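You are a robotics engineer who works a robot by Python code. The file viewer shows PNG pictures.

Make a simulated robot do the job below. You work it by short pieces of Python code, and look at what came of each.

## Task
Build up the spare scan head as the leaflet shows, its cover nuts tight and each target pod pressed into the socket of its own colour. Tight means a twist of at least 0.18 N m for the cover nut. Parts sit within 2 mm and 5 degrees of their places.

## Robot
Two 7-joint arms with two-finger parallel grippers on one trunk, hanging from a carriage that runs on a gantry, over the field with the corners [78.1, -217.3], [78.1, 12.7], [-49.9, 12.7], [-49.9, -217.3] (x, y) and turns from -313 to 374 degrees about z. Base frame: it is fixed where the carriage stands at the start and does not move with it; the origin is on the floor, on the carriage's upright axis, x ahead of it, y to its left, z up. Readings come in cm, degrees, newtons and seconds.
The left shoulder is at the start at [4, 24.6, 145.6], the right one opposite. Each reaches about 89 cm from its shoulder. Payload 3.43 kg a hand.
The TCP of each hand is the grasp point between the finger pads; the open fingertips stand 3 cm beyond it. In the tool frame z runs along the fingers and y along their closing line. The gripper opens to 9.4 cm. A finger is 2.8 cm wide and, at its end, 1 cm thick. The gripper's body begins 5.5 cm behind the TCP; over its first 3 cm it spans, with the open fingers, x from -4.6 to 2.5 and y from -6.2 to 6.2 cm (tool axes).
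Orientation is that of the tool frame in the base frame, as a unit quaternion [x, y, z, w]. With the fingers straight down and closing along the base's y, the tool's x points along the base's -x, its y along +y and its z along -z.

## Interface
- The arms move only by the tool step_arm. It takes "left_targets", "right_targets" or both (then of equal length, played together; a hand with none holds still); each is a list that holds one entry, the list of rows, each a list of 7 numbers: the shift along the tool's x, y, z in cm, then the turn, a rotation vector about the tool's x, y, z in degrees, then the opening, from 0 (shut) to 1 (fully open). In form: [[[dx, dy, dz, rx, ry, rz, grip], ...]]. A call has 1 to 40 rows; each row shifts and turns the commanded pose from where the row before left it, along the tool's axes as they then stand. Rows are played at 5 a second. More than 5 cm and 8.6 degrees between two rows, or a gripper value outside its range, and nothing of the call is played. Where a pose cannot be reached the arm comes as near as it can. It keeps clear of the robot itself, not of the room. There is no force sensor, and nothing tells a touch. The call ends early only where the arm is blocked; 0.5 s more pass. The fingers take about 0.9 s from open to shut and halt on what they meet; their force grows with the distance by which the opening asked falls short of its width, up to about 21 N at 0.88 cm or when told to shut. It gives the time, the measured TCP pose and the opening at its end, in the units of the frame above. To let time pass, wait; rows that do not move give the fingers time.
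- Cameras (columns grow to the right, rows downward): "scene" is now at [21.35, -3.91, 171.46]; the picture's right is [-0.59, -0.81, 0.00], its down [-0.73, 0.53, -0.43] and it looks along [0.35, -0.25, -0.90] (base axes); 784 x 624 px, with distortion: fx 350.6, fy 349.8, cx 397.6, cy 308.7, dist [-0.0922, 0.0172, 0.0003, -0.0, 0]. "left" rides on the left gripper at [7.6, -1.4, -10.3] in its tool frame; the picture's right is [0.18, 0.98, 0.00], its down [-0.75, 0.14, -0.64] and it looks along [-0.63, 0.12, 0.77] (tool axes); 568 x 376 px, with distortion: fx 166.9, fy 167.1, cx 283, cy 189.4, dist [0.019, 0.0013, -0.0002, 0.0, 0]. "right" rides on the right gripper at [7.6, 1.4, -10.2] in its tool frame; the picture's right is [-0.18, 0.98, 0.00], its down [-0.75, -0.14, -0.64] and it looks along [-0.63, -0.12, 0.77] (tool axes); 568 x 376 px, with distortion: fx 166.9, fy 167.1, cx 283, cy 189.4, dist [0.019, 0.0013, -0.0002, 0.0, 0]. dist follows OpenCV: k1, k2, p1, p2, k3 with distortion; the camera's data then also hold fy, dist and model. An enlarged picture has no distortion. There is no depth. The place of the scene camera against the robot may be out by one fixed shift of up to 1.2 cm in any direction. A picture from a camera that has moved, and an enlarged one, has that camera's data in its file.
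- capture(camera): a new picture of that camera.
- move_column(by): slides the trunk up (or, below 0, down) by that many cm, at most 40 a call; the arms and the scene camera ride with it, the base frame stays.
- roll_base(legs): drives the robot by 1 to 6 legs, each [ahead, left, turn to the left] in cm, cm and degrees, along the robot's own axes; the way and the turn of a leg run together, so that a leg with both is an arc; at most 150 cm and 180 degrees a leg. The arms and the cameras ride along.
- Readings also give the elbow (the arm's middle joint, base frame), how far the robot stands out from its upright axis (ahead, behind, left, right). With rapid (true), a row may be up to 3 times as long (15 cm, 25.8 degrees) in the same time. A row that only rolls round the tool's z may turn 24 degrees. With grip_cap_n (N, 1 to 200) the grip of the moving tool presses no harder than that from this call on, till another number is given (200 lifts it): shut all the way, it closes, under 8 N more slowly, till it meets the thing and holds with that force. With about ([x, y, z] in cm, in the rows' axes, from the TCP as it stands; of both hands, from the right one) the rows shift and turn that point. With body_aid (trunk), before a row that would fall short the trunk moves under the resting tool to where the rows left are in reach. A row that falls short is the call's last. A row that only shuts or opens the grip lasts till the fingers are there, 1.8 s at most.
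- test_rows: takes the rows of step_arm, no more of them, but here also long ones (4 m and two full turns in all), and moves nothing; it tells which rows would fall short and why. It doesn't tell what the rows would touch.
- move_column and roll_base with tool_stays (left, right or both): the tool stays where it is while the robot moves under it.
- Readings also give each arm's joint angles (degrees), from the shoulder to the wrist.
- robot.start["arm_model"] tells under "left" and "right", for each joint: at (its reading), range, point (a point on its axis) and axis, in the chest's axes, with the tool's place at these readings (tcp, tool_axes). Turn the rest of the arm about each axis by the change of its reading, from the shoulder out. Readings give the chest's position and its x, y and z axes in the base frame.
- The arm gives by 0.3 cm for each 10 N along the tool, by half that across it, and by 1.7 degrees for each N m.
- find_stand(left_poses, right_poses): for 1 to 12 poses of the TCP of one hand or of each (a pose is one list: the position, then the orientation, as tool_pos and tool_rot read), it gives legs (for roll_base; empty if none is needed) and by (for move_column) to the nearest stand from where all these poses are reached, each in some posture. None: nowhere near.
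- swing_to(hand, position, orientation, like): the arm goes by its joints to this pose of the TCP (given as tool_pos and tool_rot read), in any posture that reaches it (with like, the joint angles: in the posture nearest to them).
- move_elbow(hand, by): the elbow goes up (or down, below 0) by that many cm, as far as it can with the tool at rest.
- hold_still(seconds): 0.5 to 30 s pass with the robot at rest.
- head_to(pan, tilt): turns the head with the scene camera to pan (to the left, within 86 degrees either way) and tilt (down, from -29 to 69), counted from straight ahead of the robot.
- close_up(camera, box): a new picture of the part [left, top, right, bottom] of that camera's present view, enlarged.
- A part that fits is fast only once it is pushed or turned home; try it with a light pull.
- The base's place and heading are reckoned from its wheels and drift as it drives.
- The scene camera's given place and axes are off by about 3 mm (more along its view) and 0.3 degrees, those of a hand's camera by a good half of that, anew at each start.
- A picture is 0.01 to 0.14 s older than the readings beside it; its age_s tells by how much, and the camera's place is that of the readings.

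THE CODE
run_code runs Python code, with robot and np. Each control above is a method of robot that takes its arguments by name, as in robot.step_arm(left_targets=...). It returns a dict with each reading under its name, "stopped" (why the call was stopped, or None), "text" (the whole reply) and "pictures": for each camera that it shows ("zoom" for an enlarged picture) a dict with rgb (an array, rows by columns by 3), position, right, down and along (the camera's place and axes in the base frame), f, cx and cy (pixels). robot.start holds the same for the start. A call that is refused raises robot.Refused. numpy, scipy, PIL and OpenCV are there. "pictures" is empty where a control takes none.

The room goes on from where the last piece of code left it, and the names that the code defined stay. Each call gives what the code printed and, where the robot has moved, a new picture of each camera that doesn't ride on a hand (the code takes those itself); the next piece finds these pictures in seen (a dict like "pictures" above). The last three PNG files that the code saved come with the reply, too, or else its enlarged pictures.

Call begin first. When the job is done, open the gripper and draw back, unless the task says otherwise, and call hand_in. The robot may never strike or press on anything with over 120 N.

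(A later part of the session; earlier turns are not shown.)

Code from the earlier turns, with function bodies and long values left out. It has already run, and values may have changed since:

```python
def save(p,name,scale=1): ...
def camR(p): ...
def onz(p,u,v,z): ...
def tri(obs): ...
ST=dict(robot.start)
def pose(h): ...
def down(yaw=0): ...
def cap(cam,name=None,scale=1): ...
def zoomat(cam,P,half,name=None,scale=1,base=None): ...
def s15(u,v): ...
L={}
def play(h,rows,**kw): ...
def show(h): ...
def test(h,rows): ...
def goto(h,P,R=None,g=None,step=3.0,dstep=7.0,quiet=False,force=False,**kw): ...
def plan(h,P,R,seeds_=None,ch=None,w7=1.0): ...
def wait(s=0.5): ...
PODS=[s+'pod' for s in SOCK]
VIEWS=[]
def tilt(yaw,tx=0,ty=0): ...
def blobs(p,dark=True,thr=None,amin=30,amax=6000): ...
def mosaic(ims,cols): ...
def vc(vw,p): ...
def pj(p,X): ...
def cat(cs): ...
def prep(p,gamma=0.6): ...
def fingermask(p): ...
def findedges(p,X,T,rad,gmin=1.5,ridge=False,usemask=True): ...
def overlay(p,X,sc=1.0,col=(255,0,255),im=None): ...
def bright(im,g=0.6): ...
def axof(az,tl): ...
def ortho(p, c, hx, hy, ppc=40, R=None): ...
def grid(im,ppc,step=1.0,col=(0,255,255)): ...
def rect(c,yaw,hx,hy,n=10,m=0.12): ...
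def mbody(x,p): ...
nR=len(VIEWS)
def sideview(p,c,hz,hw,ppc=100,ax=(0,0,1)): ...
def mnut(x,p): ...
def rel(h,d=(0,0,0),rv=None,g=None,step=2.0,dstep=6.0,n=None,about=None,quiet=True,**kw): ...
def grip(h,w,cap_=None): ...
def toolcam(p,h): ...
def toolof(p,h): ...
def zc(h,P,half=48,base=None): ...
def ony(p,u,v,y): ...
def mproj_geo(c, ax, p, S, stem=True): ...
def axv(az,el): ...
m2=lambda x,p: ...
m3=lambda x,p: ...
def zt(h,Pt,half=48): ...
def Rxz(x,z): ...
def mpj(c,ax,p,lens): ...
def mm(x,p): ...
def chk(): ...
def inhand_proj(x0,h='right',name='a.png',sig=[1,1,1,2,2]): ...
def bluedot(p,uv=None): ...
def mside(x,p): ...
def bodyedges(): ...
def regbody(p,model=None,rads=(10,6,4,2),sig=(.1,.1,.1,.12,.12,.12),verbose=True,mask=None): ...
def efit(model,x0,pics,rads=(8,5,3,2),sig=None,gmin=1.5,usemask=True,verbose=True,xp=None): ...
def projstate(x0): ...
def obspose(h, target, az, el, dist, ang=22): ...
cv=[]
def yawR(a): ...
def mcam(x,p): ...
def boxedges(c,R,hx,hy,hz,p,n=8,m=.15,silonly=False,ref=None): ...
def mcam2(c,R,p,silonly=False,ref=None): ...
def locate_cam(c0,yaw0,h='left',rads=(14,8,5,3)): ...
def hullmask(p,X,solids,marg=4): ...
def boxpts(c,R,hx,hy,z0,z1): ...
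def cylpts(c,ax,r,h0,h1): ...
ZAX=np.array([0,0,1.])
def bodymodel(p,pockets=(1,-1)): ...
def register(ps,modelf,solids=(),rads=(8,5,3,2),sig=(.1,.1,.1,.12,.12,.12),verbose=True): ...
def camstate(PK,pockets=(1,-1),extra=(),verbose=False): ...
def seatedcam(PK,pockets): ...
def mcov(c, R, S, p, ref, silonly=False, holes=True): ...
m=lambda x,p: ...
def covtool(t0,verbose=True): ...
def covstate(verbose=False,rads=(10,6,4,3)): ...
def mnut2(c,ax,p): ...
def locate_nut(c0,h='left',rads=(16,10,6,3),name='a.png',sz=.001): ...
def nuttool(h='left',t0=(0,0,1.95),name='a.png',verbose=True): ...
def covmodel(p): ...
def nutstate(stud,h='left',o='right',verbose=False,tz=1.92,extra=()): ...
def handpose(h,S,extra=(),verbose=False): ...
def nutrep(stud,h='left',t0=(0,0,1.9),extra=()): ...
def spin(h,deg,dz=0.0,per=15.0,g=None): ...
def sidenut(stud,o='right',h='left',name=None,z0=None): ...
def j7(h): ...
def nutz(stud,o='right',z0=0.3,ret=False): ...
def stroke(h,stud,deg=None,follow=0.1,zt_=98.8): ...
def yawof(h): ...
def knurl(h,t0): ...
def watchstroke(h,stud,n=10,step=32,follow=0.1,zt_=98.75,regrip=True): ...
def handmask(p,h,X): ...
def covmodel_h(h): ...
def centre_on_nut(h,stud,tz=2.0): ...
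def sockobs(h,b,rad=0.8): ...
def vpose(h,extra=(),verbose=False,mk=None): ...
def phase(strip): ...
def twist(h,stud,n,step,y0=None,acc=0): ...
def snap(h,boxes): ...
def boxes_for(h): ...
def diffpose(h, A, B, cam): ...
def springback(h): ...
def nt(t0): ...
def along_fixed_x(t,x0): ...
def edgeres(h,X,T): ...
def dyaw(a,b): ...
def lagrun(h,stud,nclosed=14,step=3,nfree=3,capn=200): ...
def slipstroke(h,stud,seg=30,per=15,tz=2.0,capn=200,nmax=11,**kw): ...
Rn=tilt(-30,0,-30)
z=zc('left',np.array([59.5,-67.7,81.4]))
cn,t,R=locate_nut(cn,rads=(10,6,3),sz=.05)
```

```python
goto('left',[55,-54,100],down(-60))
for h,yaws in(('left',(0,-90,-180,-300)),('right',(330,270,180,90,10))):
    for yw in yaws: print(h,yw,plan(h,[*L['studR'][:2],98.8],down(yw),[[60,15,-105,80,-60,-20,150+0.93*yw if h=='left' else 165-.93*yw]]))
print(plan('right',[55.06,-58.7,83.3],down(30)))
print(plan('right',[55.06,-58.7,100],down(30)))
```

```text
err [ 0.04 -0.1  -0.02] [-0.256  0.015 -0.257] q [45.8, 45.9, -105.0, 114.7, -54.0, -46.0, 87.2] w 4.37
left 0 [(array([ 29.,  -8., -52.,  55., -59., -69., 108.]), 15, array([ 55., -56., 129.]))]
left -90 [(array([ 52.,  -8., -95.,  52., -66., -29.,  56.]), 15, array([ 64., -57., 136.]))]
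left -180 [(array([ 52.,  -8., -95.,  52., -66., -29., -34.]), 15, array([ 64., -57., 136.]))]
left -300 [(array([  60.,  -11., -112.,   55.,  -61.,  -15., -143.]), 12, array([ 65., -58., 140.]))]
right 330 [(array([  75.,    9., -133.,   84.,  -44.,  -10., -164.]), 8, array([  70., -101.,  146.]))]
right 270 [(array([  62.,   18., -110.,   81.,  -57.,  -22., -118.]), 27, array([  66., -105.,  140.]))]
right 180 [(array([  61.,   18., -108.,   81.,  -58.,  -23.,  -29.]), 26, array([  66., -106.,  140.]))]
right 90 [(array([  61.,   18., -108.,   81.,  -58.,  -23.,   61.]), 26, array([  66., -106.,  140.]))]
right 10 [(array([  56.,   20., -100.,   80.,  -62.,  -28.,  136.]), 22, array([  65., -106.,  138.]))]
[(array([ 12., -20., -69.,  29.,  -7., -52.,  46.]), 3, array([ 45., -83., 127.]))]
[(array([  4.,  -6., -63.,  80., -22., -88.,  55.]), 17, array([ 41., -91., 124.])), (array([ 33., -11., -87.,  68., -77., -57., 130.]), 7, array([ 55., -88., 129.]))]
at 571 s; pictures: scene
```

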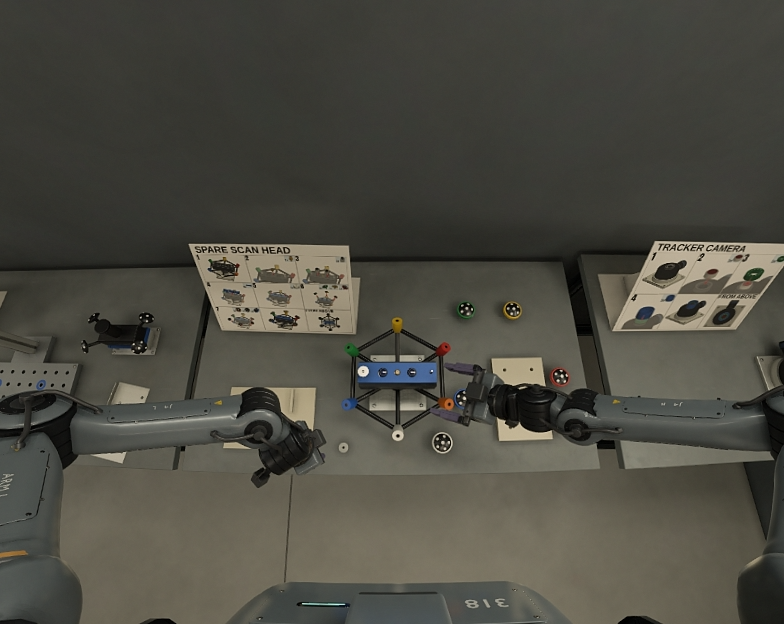

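```python
P,R=obspose('right',L['studR'],245,14,35,24); goto('right',P,R)
goto('left',[*cn[:2],90],down(-120),g=4.4/9.4); wait()
cn[2]=81.38
cn,t,R=locate_nut(cn,rads=(12,8,5,3))
rel('left',R.apply(t-[0,0,4.0]),step=1.5); wait()
cn,t,R=locate_nut(cn,rads=(10,6,3),sz=.08)
rel('left',R.apply(t-[0,0,1.92]),step=.8); wait()
cn,t,R=locate_nut(cn,rads=(10,6,3),sz=.08); show('left')
for i in range(2):
  if abs(t[0])>.05 or abs(t[2]-1.92)>.1:
    rel('left',R.apply(t-[0,0,1.92])*.8,n=1); wait(); cn,t,R=locate_nut(cn,rads=(10,6,3),sz=.08)
assert np.abs(t[:2]).max()<.25
grip('left',0,7); grip('left',0,200)
rel('left',[0,0,3],step=1); rel('left',[-1,1,18],step=3); wait()
xn=nuttool()
goto('left',[68,-68,106],down(-40),step=2.5)
goto('left',[*L['studR'][:2],104],down(-10),step=2.5)
goto('left',L['studR']+[0,0,0.6+1.5+1.92],down(-10),step=1.2); wait()
P,R,y,pl,Xl=vpose('left',extra=[cylpts(pose('left')[0]+[0,0,-2],ZAX,1.5,-1.5,0)],verbose=True); xn=nuttool(name='b.png')
print('nut top vs stud',P+R.apply(xn[:3])-L['studR'])
save(mosaic([overlay(p,Xl) for p in pl[:4]],2),'a.png')
```

```text
err [-0.056 -0.016 -0.15 ] [0.07  0.07  0.232] q [51.5, 72.3, -120.6, 102.4, 11.1, 17.2, 42.0] w 9.39
err [-0.077  0.101  0.   ] [0.256 0.015 0.101] q [48.7, 26.8, -122.7, 93.2, -37.3, -38.8, 28.7] w 4.37
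fit [ 54.777 -58.76   81.38 ] sd [0.005 0.004 0.001] n 66 inl 0.8 med 0.48
in tool [-0.106 -0.344  8.628]
fit [ 54.819 -58.916  81.372] sd [0.006 0.014 0.027] n 66 inl 1.0 med 0.09
in tool [-0.076  0.001  4.201]
fit [ 54.748 -58.677  81.324] sd [0.005 0.013 0.021] n 66 inl 1.0 med 0.09
in tool [0.076 0.119 1.853]
left [ 54.58 -58.72  83.14] rot vs down [   0.138    0.277 -119.743] w 4.37 q [42.3, 20.7, -125.3, 77.2, -28.4, -33.0, 22.8] t 578.2
fit [ 54.688 -58.749  81.274] sd [0.005 0.013 0.021] n 66 inl 1.0 med 0.1
in tool [-0.03  -0.064  1.856]
width 2.53
width 2.49
fit [-0.031  0.021  1.941  0.316 -0.27 ] sd [0.038 0.009 0.061 0.587 0.434] n 57 inl 0.98 med 0.08
err [0.11 0.06 0.23] [-0.039 -0.108 -0.387] q [64.1, 18.6, -103.3, 97.9, -71.4, -27.3, 127.5] w 2.49
err [ 0.105  0.02  -0.08 ] [-0.248 -0.208  0.358] q [59.2, -5.9, -97.4, 63.6, -71.8, -25.6, 147.8] w 2.49
err [-0.035  0.03   0.17 ] [-0.124 -0.104 -0.098] q [56.7, -7.5, -99.4, 57.7, -67.4, -25.1, 142.8] w 2.49
fit [-0.074 -0.025  0.019 -0.019  0.112  0.077] sd [0.011 0.013 0.012 0.033 0.025 0.021] n 197 inl 0.76 med 0.48
fit [ 0.025  0.01   1.858 -0.255 -0.036] sd [0.048 0.011 0.078 0.691 0.507] n 48 inl 0.94 med 0.24
nut top vs stud [-0.084 -0.128  2.211]
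at 591 s; pictures: scene, b.png, a.png
```

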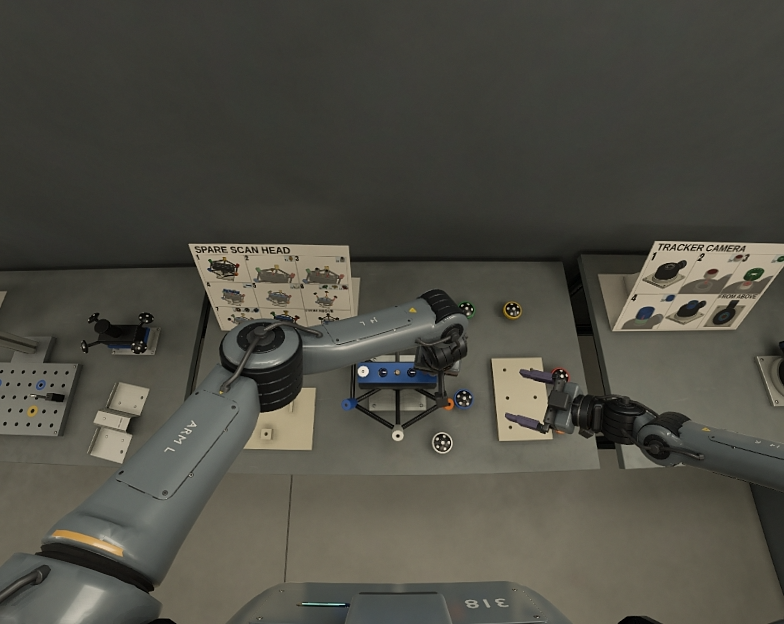

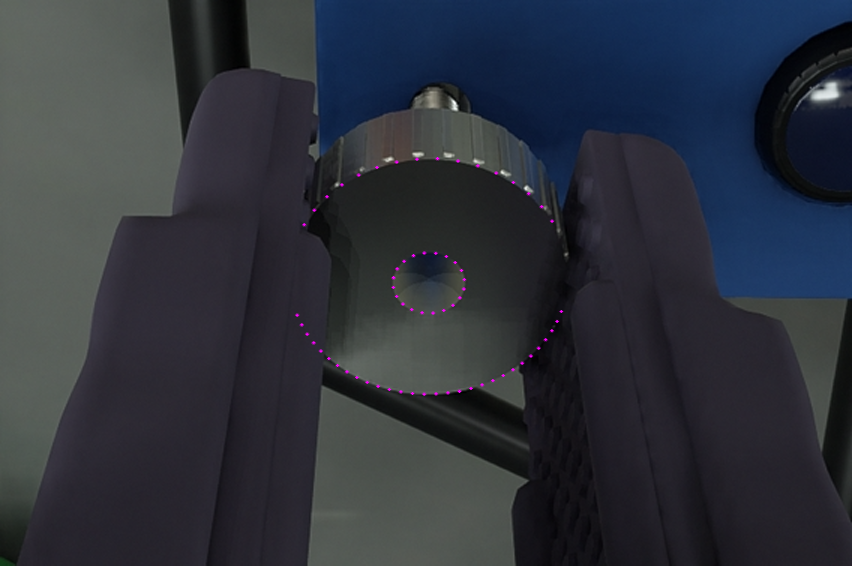

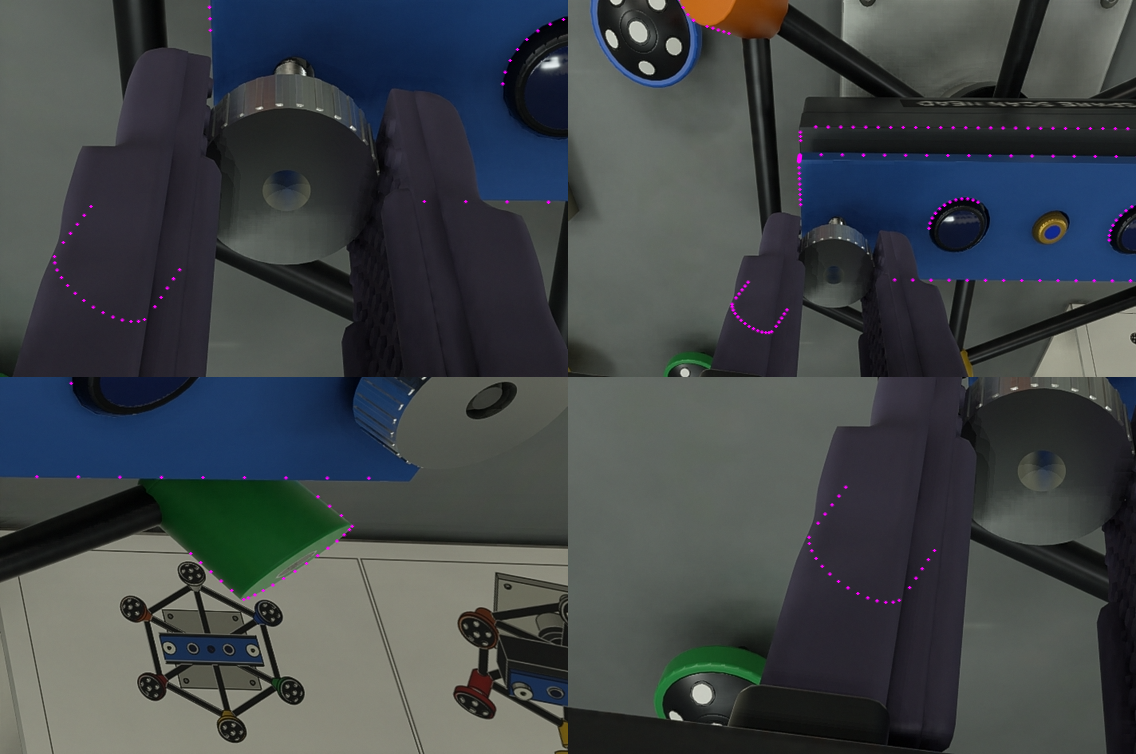

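```python
NT=np.array([-0.015,0.018,1.91])
def nutpos(stud):
    P,R,y,pl,Xl=vpose('left',extra=[cylpts(pose('left')[0]+[0,0,-1.9],ZAX,1.5,-1.5,0)]); d=P+R.apply(NT)-L[stud]; print('nut top vs stud',d); return d
d=nutpos('studR')
rel('left',-d+[0,0,1.8],n=2); wait(); d=nutpos('studR')
for i in range(3):
    if np.abs(d[:2]).max()<0.04: break
    rel('left',[-d[0]*.7,-d[1]*.7,1.7-d[2]],n=1); wait(); d=nutpos('studR')
rel('left',[0,0,1.0-d[2]],n=4); wait(); d=nutpos('studR'); xn=nuttool(name='b.png')
rel('left',[-d[0]*.6,-d[1]*.6,0.25-d[2]],n=5); wait(); d=nutpos('studR'); xn=nuttool(name='b.png')
save(sidenut('studR'),'a.png')
```

```text
nut top vs stud [-0.043 -0.127  2.158]
nut top vs stud [ 0.04  -0.03   1.807]
nut top vs stud [ 0.036 -0.036  1.7  ]
nut top vs stud [ 0.064 -0.015  1.071]
fit [-0.     0.013  1.896  0.083  0.08 ] sd [0.045 0.011 0.073 0.681 0.521] n 48 inl 0.94 med 0.25
nut top vs stud [ 0.09  -0.049  0.288]
fit [-0.058  0.009  1.921 -0.578 -0.28 ] sd [0.044 0.011 0.071 0.643 0.482] n 52 inl 0.88 med 0.22
at 596 s; pictures: scene, b.png, a.png
```

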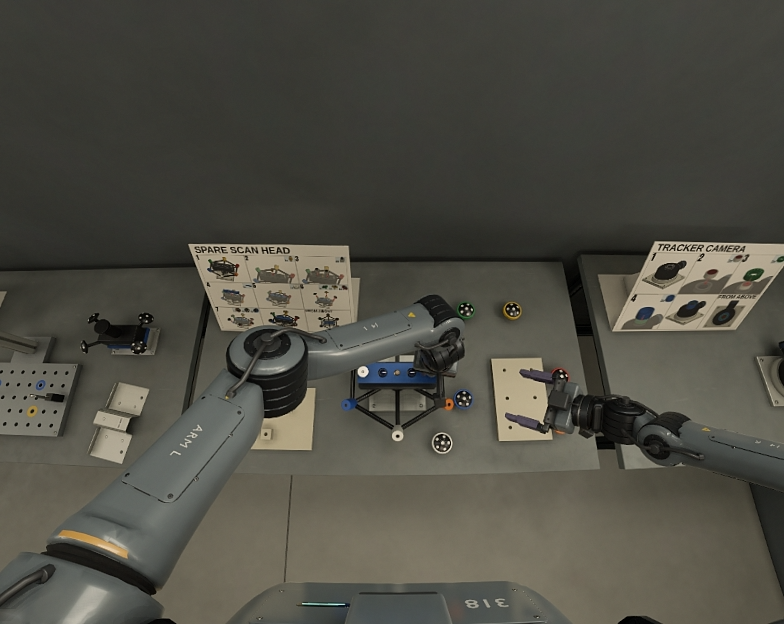

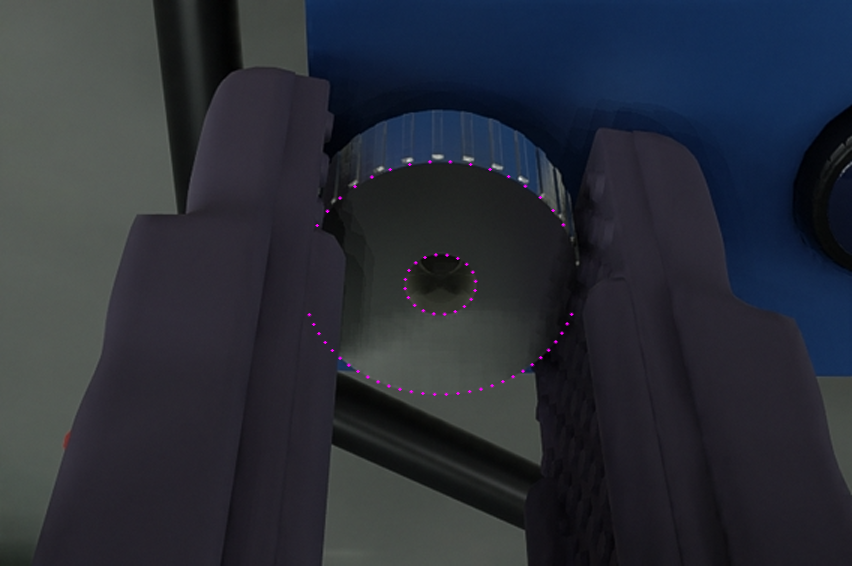

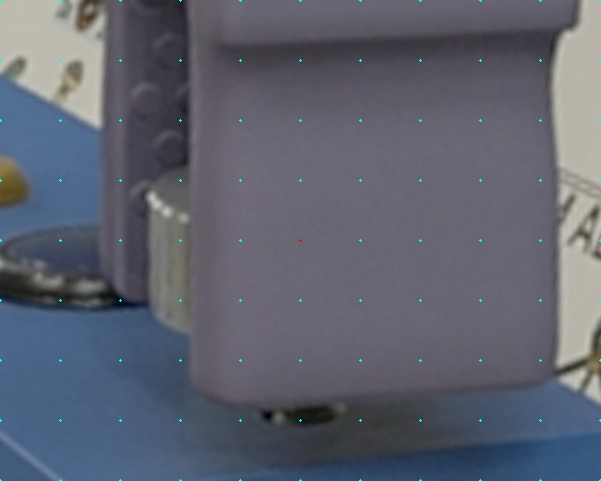

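```python
rel('left',[-0.03,0.03,-0.15],n=1); wait()
print(test('left',[[0,0,0.003,0,0,10,0]]*31))
spin('left',310,0.08,10); wait(); show('left')
grip('left',4.2); wait(); zn,im=nutz('studR',z0=.35); ims=[im]
def stroke2(h,stud,deg=320,tz=2.0):
    grip(h,4.2,200); spin(h,-(152-j7(h))/0.97,0,20); wait(); spin(h,3,0,3); wait(); centre_on_nut(h,stud,tz)
    grip(h,0,7); grip(h,0,200); spin(h,deg,0.1*deg/360,12); wait(); show(h)
if zn<0.42:
  for i in range(2):
    stroke2('left','studR',310); grip('left',4.2); zn,im=nutz('studR',z0=zn-.09); ims.append(im)
save(np.hstack(ims),'a.png')
```

```text
every row is in reach
left [ 72.57 -81.57  98.8 ] rot vs down [ 0.117  0.    39.77 ] w 2.46 q [66.8, -14.2, -124.4, 57.8, -54.9, -5.1, -152.8] t 604.3
width 4.24
nut top above cover 1.806 [ 0.003 -0.     0.362]
width 4.24
nut in tool [-0.277 -0.064  1.89 ]
nut in tool [-0.013  0.065  2.04 ]
nut in tool [-0.019  0.004  1.974]
width 2.52
width 2.47
left [ 72.54 -81.76  98.78] rot vs down [ 0.234  0.234 40.857] w 2.44 q [66.5, -14.4, -124.5, 57.0, -54.7, -4.7, -152.2] t 621.8
width 4.26
nut top above cover 1.714 [ 0.016 -0.006  0.27 ]
width 4.26
nut in tool [ 0.031 -0.035  2.   ]
width 2.57
width 2.53
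left [ 72.7  -81.63  98.78] rot vs down [ 0.234  0.117 41.943] w 2.5 q [66.2, -14.5, -124.4, 56.6, -54.9, -4.9, -151.3] t 637.0
width 4.16
nut top above cover 1.64 [ 0.005 -0.001  0.196]
at 639 s; pictures: scene, a.png
```

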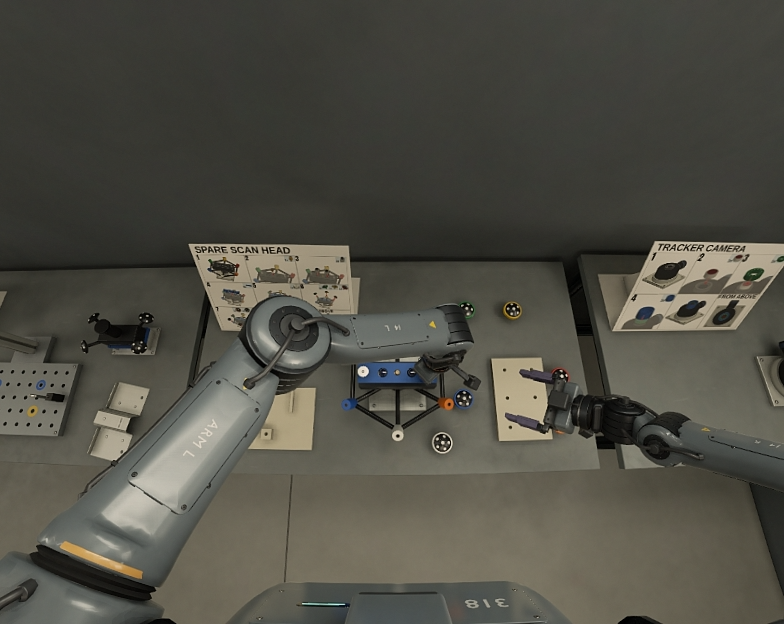

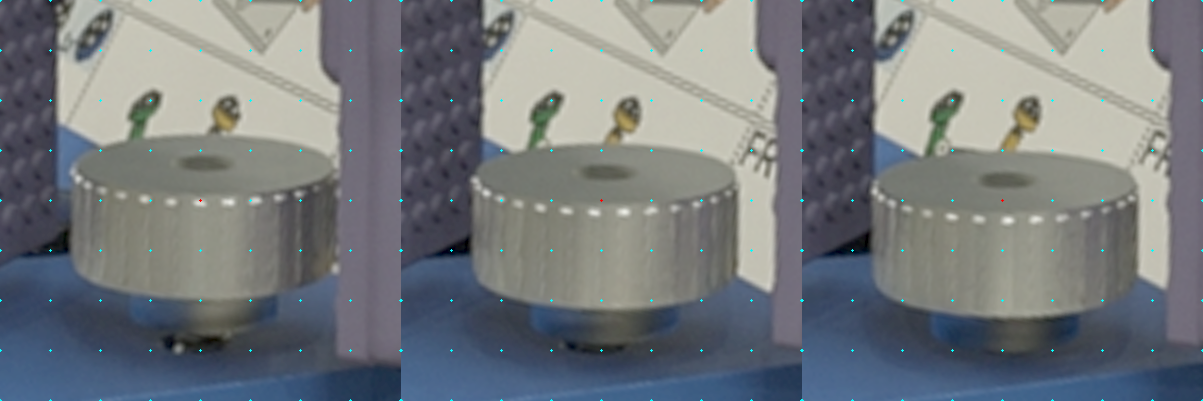

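```python
stroke2('left','studR',310); grip('left',4.2); zn,im=nutz('studR',z0=zn-.09)
NUTA=0; LOG=[]
def track(h,stud,capn,step=8,nmax=40,stall=5,tz=2.0,rewind=False):
    global NUTA
    if rewind:
        grip(h,4.2,200); spin(h,-(152-j7(h))/0.97,0,20); wait(); spin(h,3,0,3); wait(); centre_on_nut(h,stud,tz)
    play(h,[[0,0,0,0,0,0,0]],grip_cap_n=capn); wait()
    P,R=pose(h); st,t0=knurl(h,R.inv().apply(L[stud]+[0,0,zn]-P)); ph=phase(st); out=[]
    while j7(h)-step>-166 and len(out)<nmax:
        spin(h,step,0.1*step/360 if not out or out[-1]>step/2 else 0,step); st,t0=(wait(),knurl(h,t0))[1]; p2=phase(st)
        lo=-(12-step)/2; d=((p2-ph+step)-lo)%12+lo; ph=p2; out.append(round(float(d),1)); NUTA+=d; LOG.append((capn,NUTA))
        if len(out)>=stall and sum(out[-stall:])<0.08*step*stall: break
    print('cap',capn,'steps',out,'total %.1f'%NUTA,'nut',t0,'w',ST[h+'_gripper_width'],'j7',j7(h)); return out
o=track('left','studR',5,rewind=True)
save(sidenut('studR'),'a.png')
```

```text
width 4.16
nut in tool [-0.012 -0.061  1.98 ]
nut in tool [-0.004 -0.018  2.023]
width 2.53
width 2.49
left [ 72.66 -81.7   98.71] rot vs down [ 0.352  0.117 41.367] w 2.49 q [66.2, -14.6, -124.5, 56.3, -54.9, -4.6, -152.0] t 653.9
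width 4.22
nut top above cover 1.55 [0.    0.001 0.105]
width 4.22
nut in tool [ 0.008 -0.033  2.124]
nut in tool [ 0.016 -0.029  2.024]
cap 5 steps [8.0, 7.8, 7.9, 7.8, 8.0, 7.8, 7.8, 8.0, 8.0, 8.0, 8.1, 7.9, 8.3, 7.7, 7.8, 7.9, 7.7, 8.1, 8.1, 7.9, 8.1, 7.9, 7.9, 6.5, 7.4, 6.7, 4.5, 1.1, 0.1, 0.1, 0.4, -0.4] total 208.9 nut [-0.238  0.029  2.112] w 2.56 j7 -108.0
at 698 s; pictures: scene, a.png
```

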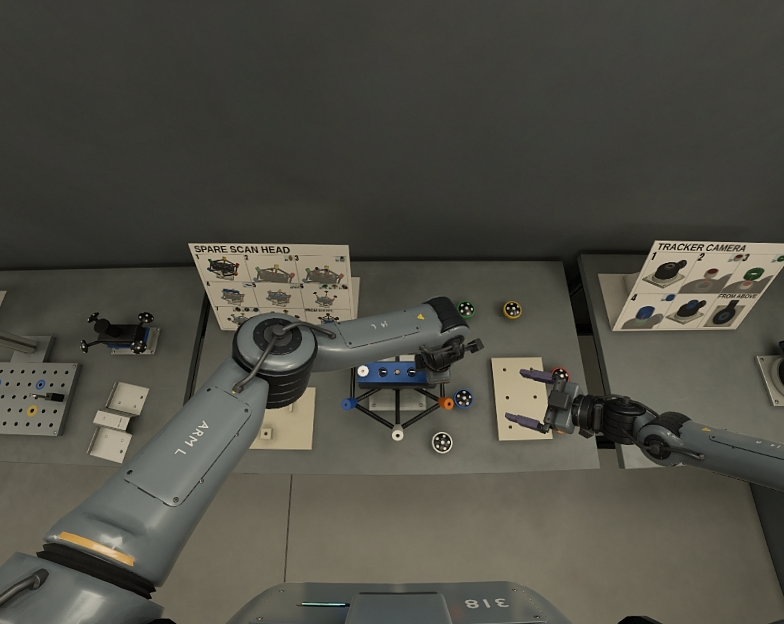

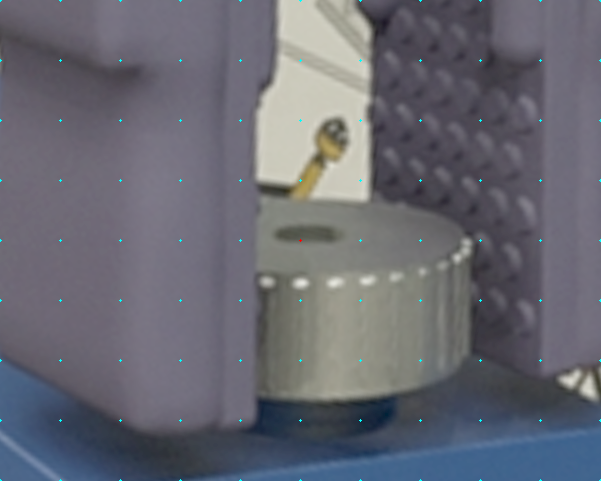

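```python
o=track('left','studR',10,step=6,rewind=True,stall=8,nmax=18)
o=track('left','studR',15,step=6,stall=8,nmax=18)
o=track('left','studR',200,step=6,stall=8,nmax=30,rewind=True)
save(sidenut('studR'),'a.png')
```

```text
width 4.16
nut in tool [0.009 0.056 2.096]
cap 10 steps [-0.1, 4.6, 5.4, 4.9, 5.8, 5.4, 4.0, -0.1, 0.2, -0.3, 0.1, 1.2, 0.1, -0.0, 0.1] total 240.1 nut [-0.038  0.017  2.149] w 2.55 j7 30.9
cap 15 steps [0.1, 1.0, 5.5, 3.0, 0.6, -0.1, 0.1, 0.1, 0.6, 0.3, 0.1, 0.3] total 251.7 nut [-0.346  0.021  2.154] w 2.51 j7 -24.4
width 4.23
nut in tool [0.005 0.106 2.161]
nut in tool [-0.05  -0.027  1.932]
cap 200 steps [0.6, 4.2, 5.5, 5.3, 5.7, 5.6, 5.2, 5.1, 5.6, 2.9, 0.4, 0.2, -0.4, 0.3, 3.1, 2.0, 0.7, -0.3, 0.1, 0.5, 1.9, 0.7, -0.1, 0.1] total 306.7 nut [-0.145  0.013  2.062] w 2.45 j7 6.1
at 768 s; pictures: scene, a.png
```

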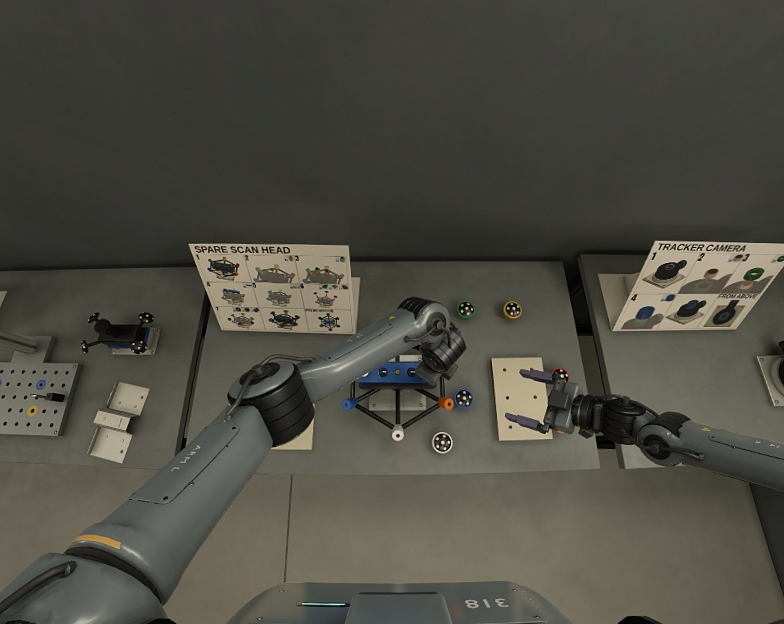

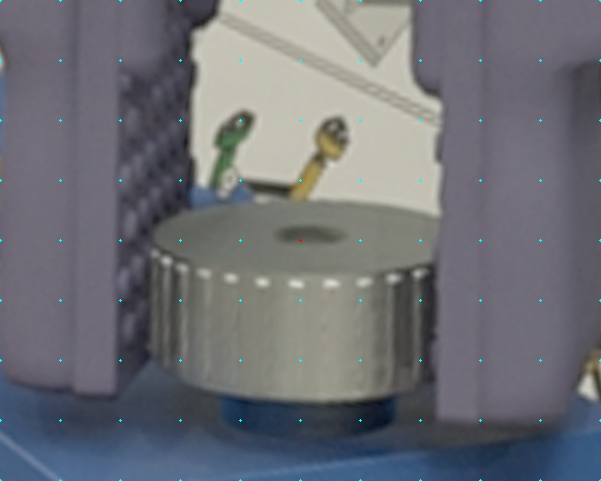

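```python
def centred_runs(h,stud,nruns=4,deg=40,step=5):
    global NUTA
    for k in range(nruns):
        grip(h,4.0,200)
        if j7(h)-deg<-150: spin(h,-150,0,20); wait(); spin(h,3,0,3)
        wait(); centre_on_nut(h,stud,1.98)
        play(h,[[0,0,0,0,0,0,0]],grip_cap_n=200); wait()
        st,t0=knurl(h,np.array([0,0,2.0])); ph=phase(st); out=[]
        for i in range(deg//step):
            spin(h,step,0,step); wait(); st,t0=knurl(h,t0); p2=phase(st); lo=-(12-step)/2; d=((p2-ph+step)-lo)%12+lo; ph=p2; out.append(round(float(d),1)); NUTA+=d
        print('run',k,out,'sum %.1f'%sum(out),'total %.1f'%NUTA,t0)
centred_runs('left','studR',5)
grip('left',4.2); zn,im=nutz('studR',z0=0.04); save(im,'a.png')
```

```text
width 3.98
nut in tool [-0.155 -0.042  1.989]
nut in tool [-0.094  0.043  1.986]
nut in tool [-0.012 -0.022  1.999]
run 0 [-0.1, 0.5, 0.7, 0.6, 0.0, 0.2, -0.3, 0.7] sum 2.3 total 308.9 [-0.003  0.014  1.964]
width 4.09
nut in tool [-0.069 -0.121  1.955]
nut in tool [0.019 0.012 1.929]
run 1 [1.0, 0.2, 0.3, 0.1, -0.1, 0.2, 0.6, 0.5] sum 2.8 total 311.9 [-0.187  0.019  1.974]
width 3.98
nut in tool [-0.188 -0.086  1.985]
nut in tool [0.006 0.059 1.966]
run 2 [0.7, -0.1, -0.1, -0.1, 0.6, 0.8, 0.2, 0.1] sum 2.1 total 314.0 [0.142 0.015 1.975]
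width 3.99
nut in tool [ 0.087 -0.13   1.964]
nut in tool [ 0.052 -0.014  2.073]
run 3 [-0.1, -0.2, 0.7, 0.6, 0.2, 0.1, 0.1, -0.2] sum 1.2 total 315.1 [-0.076  0.02   2.059]
width 3.98
nut in tool [-0.087  0.098  2.027]
nut in tool [-0.028  0.017  2.04 ]
run 4 [0.4, 0.9, 0.2, 0.4, -0.1, -0.3, 0.6, 0.9] sum 3.0 total 318.2 [0.054 0.017 2.024]
width 4.17
nut top above cover 1.484 [0.   0.   0.04]
at 835 s; pictures: scene, a.png
```

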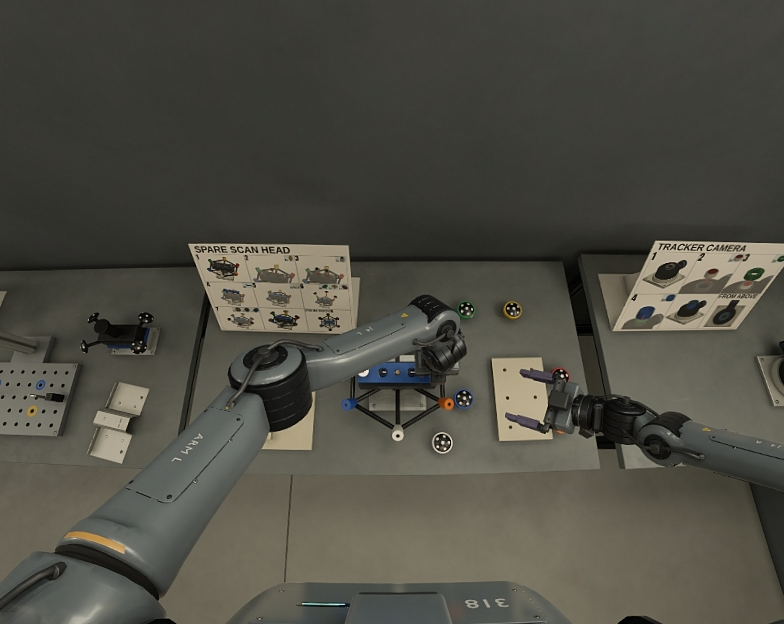

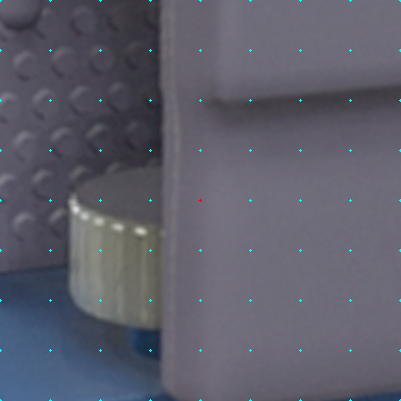

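```python
wait(); show('left'); show('right')
grip('left',4.0,200); spin('left',-(60-j7('left'))/0.97,0,20); wait(); spin('left',6,0,3); wait()
centre_on_nut('left','studR',2.0)
out=lagrun('left','studR',nclosed=14,step=3,nfree=4)
save(cap('left'),'a.png')
```

```text
left [ 72.44 -81.69  98.65] rot vs down [  -0.18     0.359 -179.656] w 4.17 q [49.5, -8.2, -89.7, 51.1, -67.0, -34.2, -37.3] t 835.3
right [  64.79 -101.75  104.55] rot vs down [ 29.593 -46.2    60.434] w 9.39 q [51.6, 72.4, -120.7, 102.5, 11.0, 17.1, 42.0] t 835.3
width 3.97
nut in tool [-0.145  0.135  1.924]
nut in tool [ 0.025 -0.001  2.067]
f lag -0.002 inl 0.93 nut turned -0.1 w 4.02 nut [-0.01 -0.02  2.07]
f lag 0.005 inl 0.96 nut turned 0.0 w 4.02 nut [-0.02  0.07  2.06]
f lag 0.024 inl 0.95 nut turned -0.0 w 4.02 nut [0.   0.02 2.08]
f lag 0.014 inl 0.96 nut turned -0.1 w 4.02 nut [0.   0.01 2.08]
close lag 0.006 inl 1.00 nut turned -0.0 w 2.53 nut [-0.01  0.02  2.08]
c lag 0.115 inl 0.96 nut turned -0.0 w 2.53 nut [0.06 0.02 2.07]
c lag 0.235 inl 0.94 nut turned 0.1 w 2.5 nut [0.07 0.02 2.07]
c lag 0.079 inl 0.92 nut turned 0.1 w 2.48 nut [0.06 0.02 2.06]
c lag 0.052 inl 0.93 nut turned -0.1 w 2.47 nut [0.09 0.02 2.07]
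c lag 0.214 inl 0.92 nut turned 0.4 w 2.45 nut [0.11 0.01 2.06]
c lag 0.173 inl 0.90 nut turned 0.8 w 2.46 nut [0.1  0.01 2.05]
c lag 0.418 inl 0.92 nut turned 1.3 w 2.43 nut [0.1  0.01 2.05]
c lag 0.007 inl 0.86 nut turned 1.6 w 2.47 nut [0.09 0.01 2.03]
c lag 0.170 inl 0.84 nut turned 2.1 w 2.46 nut [0.05 0.01 2.03]
c lag 0.147 inl 0.86 nut turned 2.4 w 2.5 nut [-0.02  0.02  2.05]
c lag 0.059 inl 0.86 nut turned 2.5 w 2.5 nut [0.02 0.01 2.03]
c lag 0.200 inl 0.85 nut turned 2.5 w 2.49 nut [0.05 0.01 2.  ]
c lag 0.026 inl 0.88 nut turned 2.6 w 2.51 nut [0.02 0.02 2.01]
c lag 0.104 inl 0.92 nut turned 2.5 w 2.45 nut [0.03 0.01 2.  ]
open lag 0.103 inl 0.99 nut turned 2.7 w 3.35 nut [-0.03 -0.12  2.04]
f lag 0.095 inl 0.99 nut turned 2.8 w 3.35 nut [-0.04 -0.13  2.05]
f lag 0.084 inl 0.96 nut turned 2.6 w 3.35 nut [-0.13 -0.21  2.06]
f lag 0.091 inl 0.89 nut turned 2.6 w 3.35 nut [-0.13 -0.2   2.05]
f lag 0.083 inl 0.98 nut turned 2.6 w 3.35 nut [-0.14 -0.21  2.04]
at 866 s; pictures: scene, a.png
```

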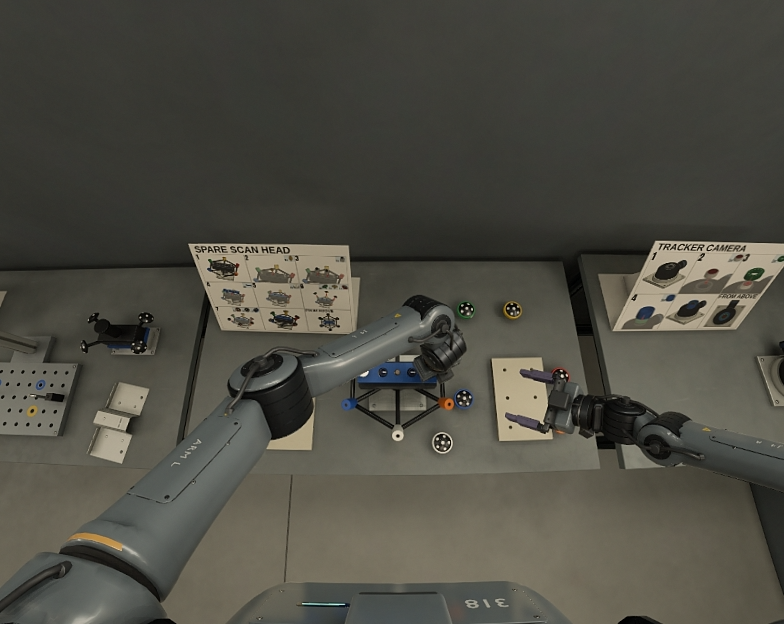

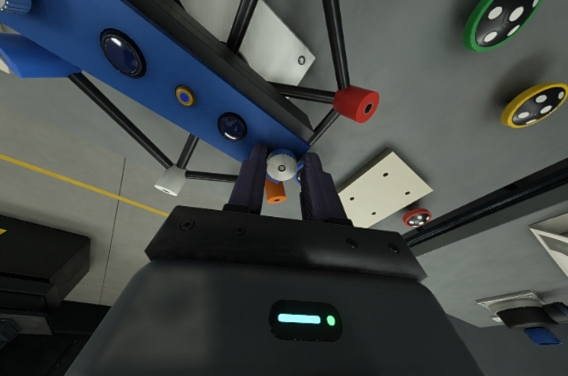

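```python
centred_runs('left','studR',2)
grip('left',4.2,200); rel('left',[0,0,5],step=2)
P,R=pose('left'); xx=R.apply([-1,0,0]); yw=np.degrees(np.arctan2(xx[1],xx[0])); print(yw,j7('left'))
spin('left',-(90-j7('left'))/0.97,0,20); wait(); P,R=pose('left'); xx=R.apply([-1,0,0]); yw=np.degrees(np.arctan2(xx[1],xx[0]))
goto('left',[*L['studL'][:2],103.6],down(yw)); goto('left',[*L['studL'][:2],100.5],down(yw),step=1.2); wait()
zn=0.04
centre_on_nut('left','studL',3.4); centre_on_nut('left','studL',2.0)
NUTA=0
centred_runs('left','studL',6)
save(cap('left'),'a.png')
```

```text
width 3.99
nut in tool [-0.123 -0.217  2.028]
nut in tool [-0.024  0.072  2.006]
nut in tool [ 0.014 -0.031  2.023]
run 0 [0.3, 0.3, 0.1, -0.2, 0.5, 0.8, 0.1, 0.3] sum 2.2 total 320.4 [-0.046  0.02   2.   ]
width 4.02
nut in tool [ 0.007 -0.187  2.026]
nut in tool [-0.095  0.017  2.009]
nut in tool [ 0.005 -0.011  1.904]
run 1 [0.2, -0.1, 0.1, 0.8, 0.5, 0.4, 0.1, -0.3] sum 1.7 total 322.0 [0.134 0.01  1.873]
width 4.17
126.10111249488618 -74.7
err [-0.27 -0.24 -0.25] [ 0.316  0.072 -0.   ] q [52.2, 22.2, -86.9, 87.3, -75.3, -34.1, 85.5] w 4.17
err [ 0.08 -0.03  0.36] [-0.036  0.158 -0.   ] q [50.5, 21.7, -87.9, 82.9, -70.4, -33.9, 80.2] w 4.17
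nut in tool [-0.142 -0.05   4.293]
nut in tool [-0.025 -0.103  3.422]
nut in tool [-0.084 -0.014  3.427]
nut in tool [ 0.065 -0.059  3.432]
nut in tool [-0.002  0.025  2.047]
width 4.44
nut in tool [0.002 0.02  2.031]
run 0 [0.5, 0.3, -0.1, -0.0, 0.7, 0.8, -0.2, 0.3] sum 2.3 total 2.3 [0.017 0.019 2.043]
width 4.02
nut in tool [ 0.012 -0.081  2.024]
nut in tool [ 0.017 -0.043  1.965]
run 1 [-0.1, 0.1, 0.9, 0.2, 0.6, -0.2, 0.1, -0.2] sum 1.4 total 3.6 [-0.002  0.018  1.932]
width 3.96
nut in tool [-0.034 -0.083  1.99 ]
nut in tool [-0.039 -0.074  1.984]
nut in tool [ 0.042 -0.01   1.988]
run 2 [0.7, 0.9, 0.1, 0.3, 0.1, -0.3, 0.7, 0.5] sum 3.0 total 6.8 [-0.025  0.021  1.985]
width 4.03
nut in tool [-0.007  0.009  1.958]
run 3 [0.7, 0.2, 0.1, 0.2, -0.2, 0.3, 0.8, 0.2] sum 2.3 total 9.1 [-0.062  0.015  1.892]
width 3.99
nut in tool [-0.102 -0.142  1.901]
nut in tool [0.039 0.077 1.972]
nut in tool [-0.047  0.001  1.988]
run 4 [0.7, 0.2, -0.7, 0.5, 0.9, 0.0, 0.3, -0.0] sum 1.9 total 10.9 [-0.1    0.016  2.024]
width 3.97
nut in tool [-0.137 -0.074  2.001]
nut in tool [0.007 0.043 1.988]
run 5 [0.1, 0.1, 0.7, 0.5, -0.0, 0.2, -0.4, 0.0] sum 1.2 total 12.0 [-0.001  0.016  1.963]
at 977 s; pictures: scene, a.png
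```

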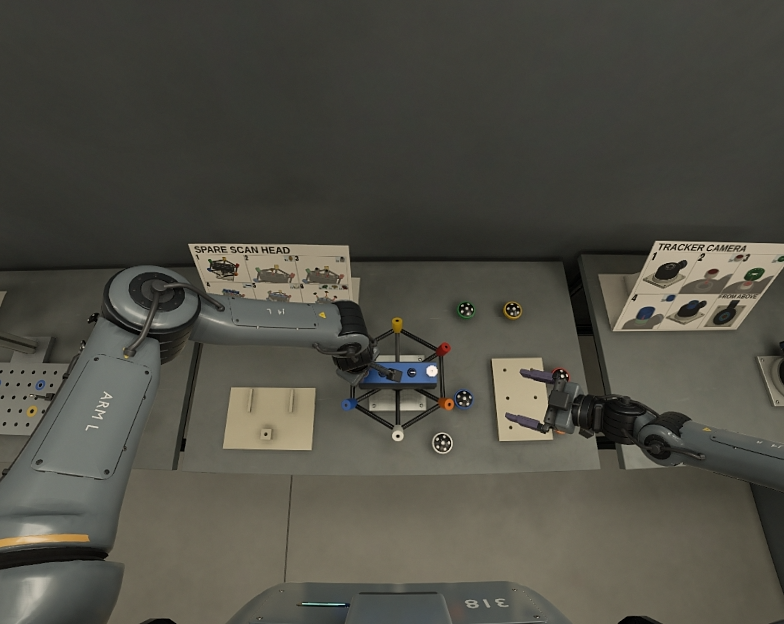

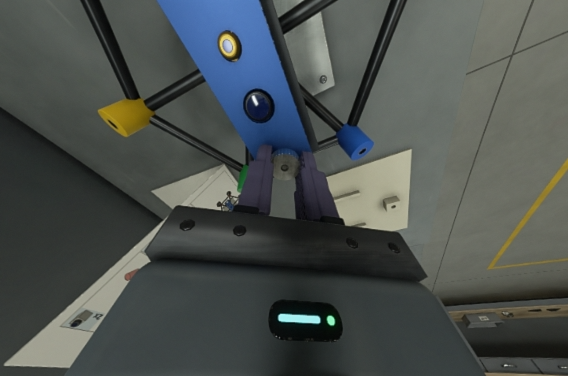

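```python
grip('left',4.4,200); rel('left',[0,0,6],step=2)
spin('left',-(60-j7('left'))/0.97,0,20); wait()
goto('left',[62,-45,108],down(-90),g=1)
P,R=obspose('left',[56.2,-85.1,82.5],105,13,42,30); print(P,plan('left',P,R,[ST['left_joint angles']]))
print([ (P+R.apply(q)).round(1) for q in ([0,5.7,3],[0,-5.7,3],[7.6,-1.5,-10.2])])
goto('left',P,R); wait()
b=cap('left'); zw=zc('left',np.array([56.2,-85.1,82.5]),48,b)
save(zw,'a.png',1.5)
ims=[vc(v,v['z'][n])['rgb'] for v in VIEWS[:nR] for n in('whitepod',) if n in v['z']]
save(mosaic(ims[:6],3),'b.png',.8)
```

```text
width 4.35
err [ 0.01  0.11 -0.08] [-0.162 -0.162 -0.   ] q [53.6, 62.8, -94.5, 121.0, -64.1, -32.5, 51.3] w 9.4
[ 50.395 -57.392  90.568] [(array([  5.,  51., -84.,  90.,   1.,   7.,  15.]), 54, array([ 40., -24., 133.]))]
[array([ 56.5, -58. ,  88.5]), array([ 45.5, -61. ,  88.5]), array([ 45.7, -45.6,  92. ])]
err [-0.035 -0.108 -0.038] [ 0.187  0.061 -0.043] q [15.0, 50.9, -99.4, 89.6, 9.8, 5.9, 21.2] w 9.4
at 987 s; pictures: scene, a.png, b.png
```

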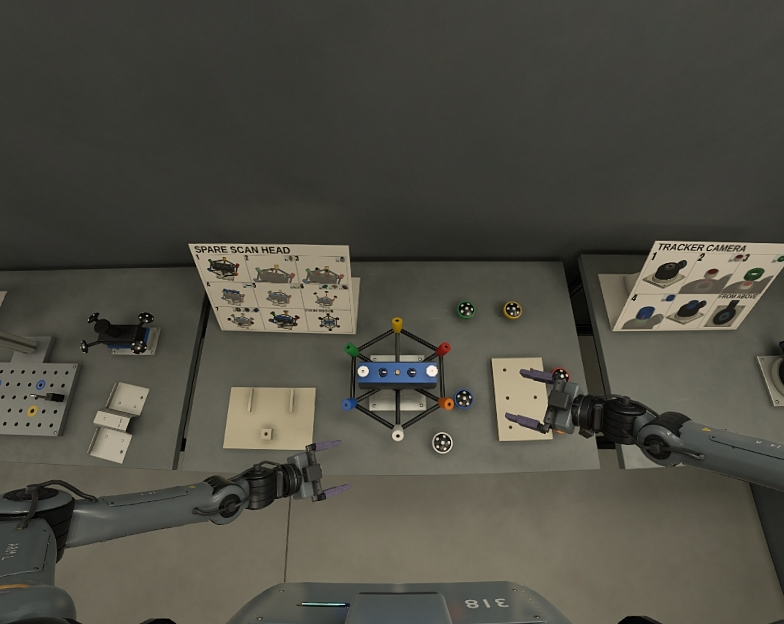

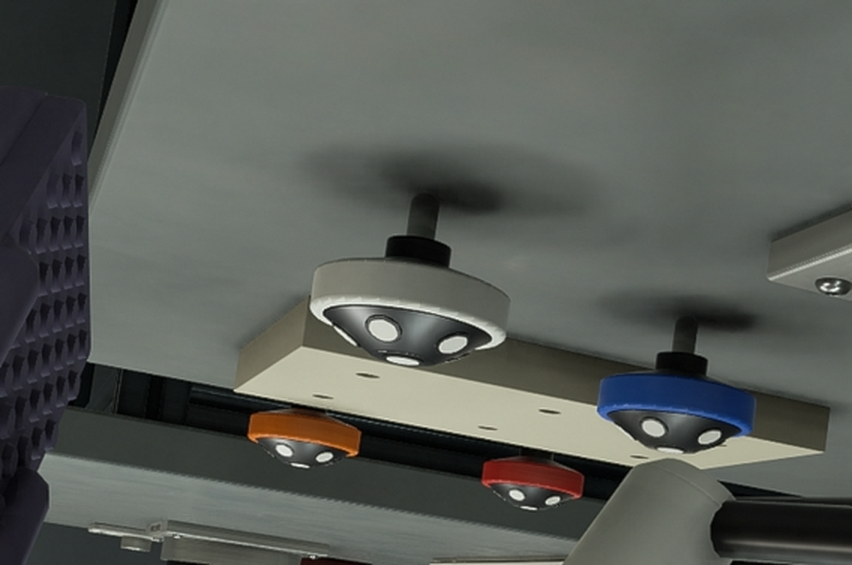

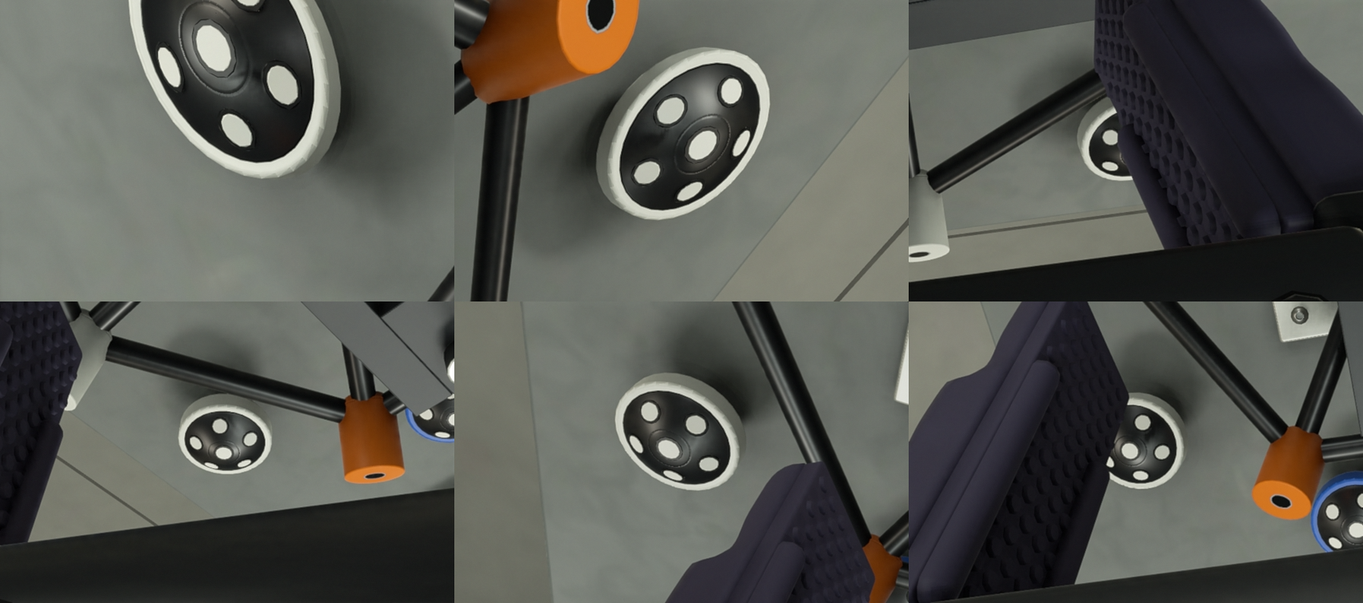

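```python
def dots(p,thr=None):
    out=[]
    for t in (140,110,170,85):
        for b in blobs(p,False,t,25,9000):
            if not any(np.hypot(b[0]-o[0],b[1]-o[1])<4 for o in out): out.append(b)
    return out
def poddots(p,c,rad=3.2):
    uv=pj(p,np.array(c)[None])[0]; s=p['f']/((np.array(c)-p['position'])@camR(p)[:,2])
    return [b for b in dots(p) if np.hypot(b[0]-uv[0],b[1]-uv[1])<rad*s*1.5 and .55*s<max(b[2:4])<1.9*s]
POD={}
for n in PODS:
    obs=[]
    for v in VIEWS[:nR]:
        if n in v['z']:
            p=vc(v,v['z'][n]); ds=poddots(p,np.r_[L[n][:2],84.2])
            if len(ds)>=5: obs.append((p,ds))
    POD[n]=obs; print(n,len(obs),[len(o[1]) for o in obs])
# centre dot: the one closest to the mean of six
for n in PODS:
    ob=[]
    for p,ds in POD[n]:
        if len(ds)==6:
            a=np.array(ds)[:,:2]; k=np.argmin(np.linalg.norm(a-a.mean(0),axis=1)); ob.append((p,*a[k]))
    if len(ob)>=2: X,e=tri(ob); print(n,X,e); L[n]=X
X=L['whitepod']
save(grid(bright(sideview(zw,np.r_[X[:2],82.5],3,3.2,150)),150,.5),'a.png'); print(zw['position'])
```

```text
greenpod 6 [7, 7, 7, 5, 7, 6]
yellowpod 2 [6, 6]
redpod 1 [5]
orangepod 3 [6, 8, 6]
whitepod 7 [5, 7, 7, 6, 5, 6, 7]
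bluepod 7 [5, 6, 6, 5, 9, 6, 5]
yellowpod [  93.679 -108.538   84.712] [0.04, 0.04]
orangepod [  60.241 -117.724   84.845] [0.217, 0.217]
whitepod [ 55.869 -85.155  84.711] [0.005, 0.005]
bluepod [ 67.357 -91.617  84.707] [0.006, 0.013, 0.009]
[ 45.625 -45.897  91.965]
at 987 s; pictures: a.png
```

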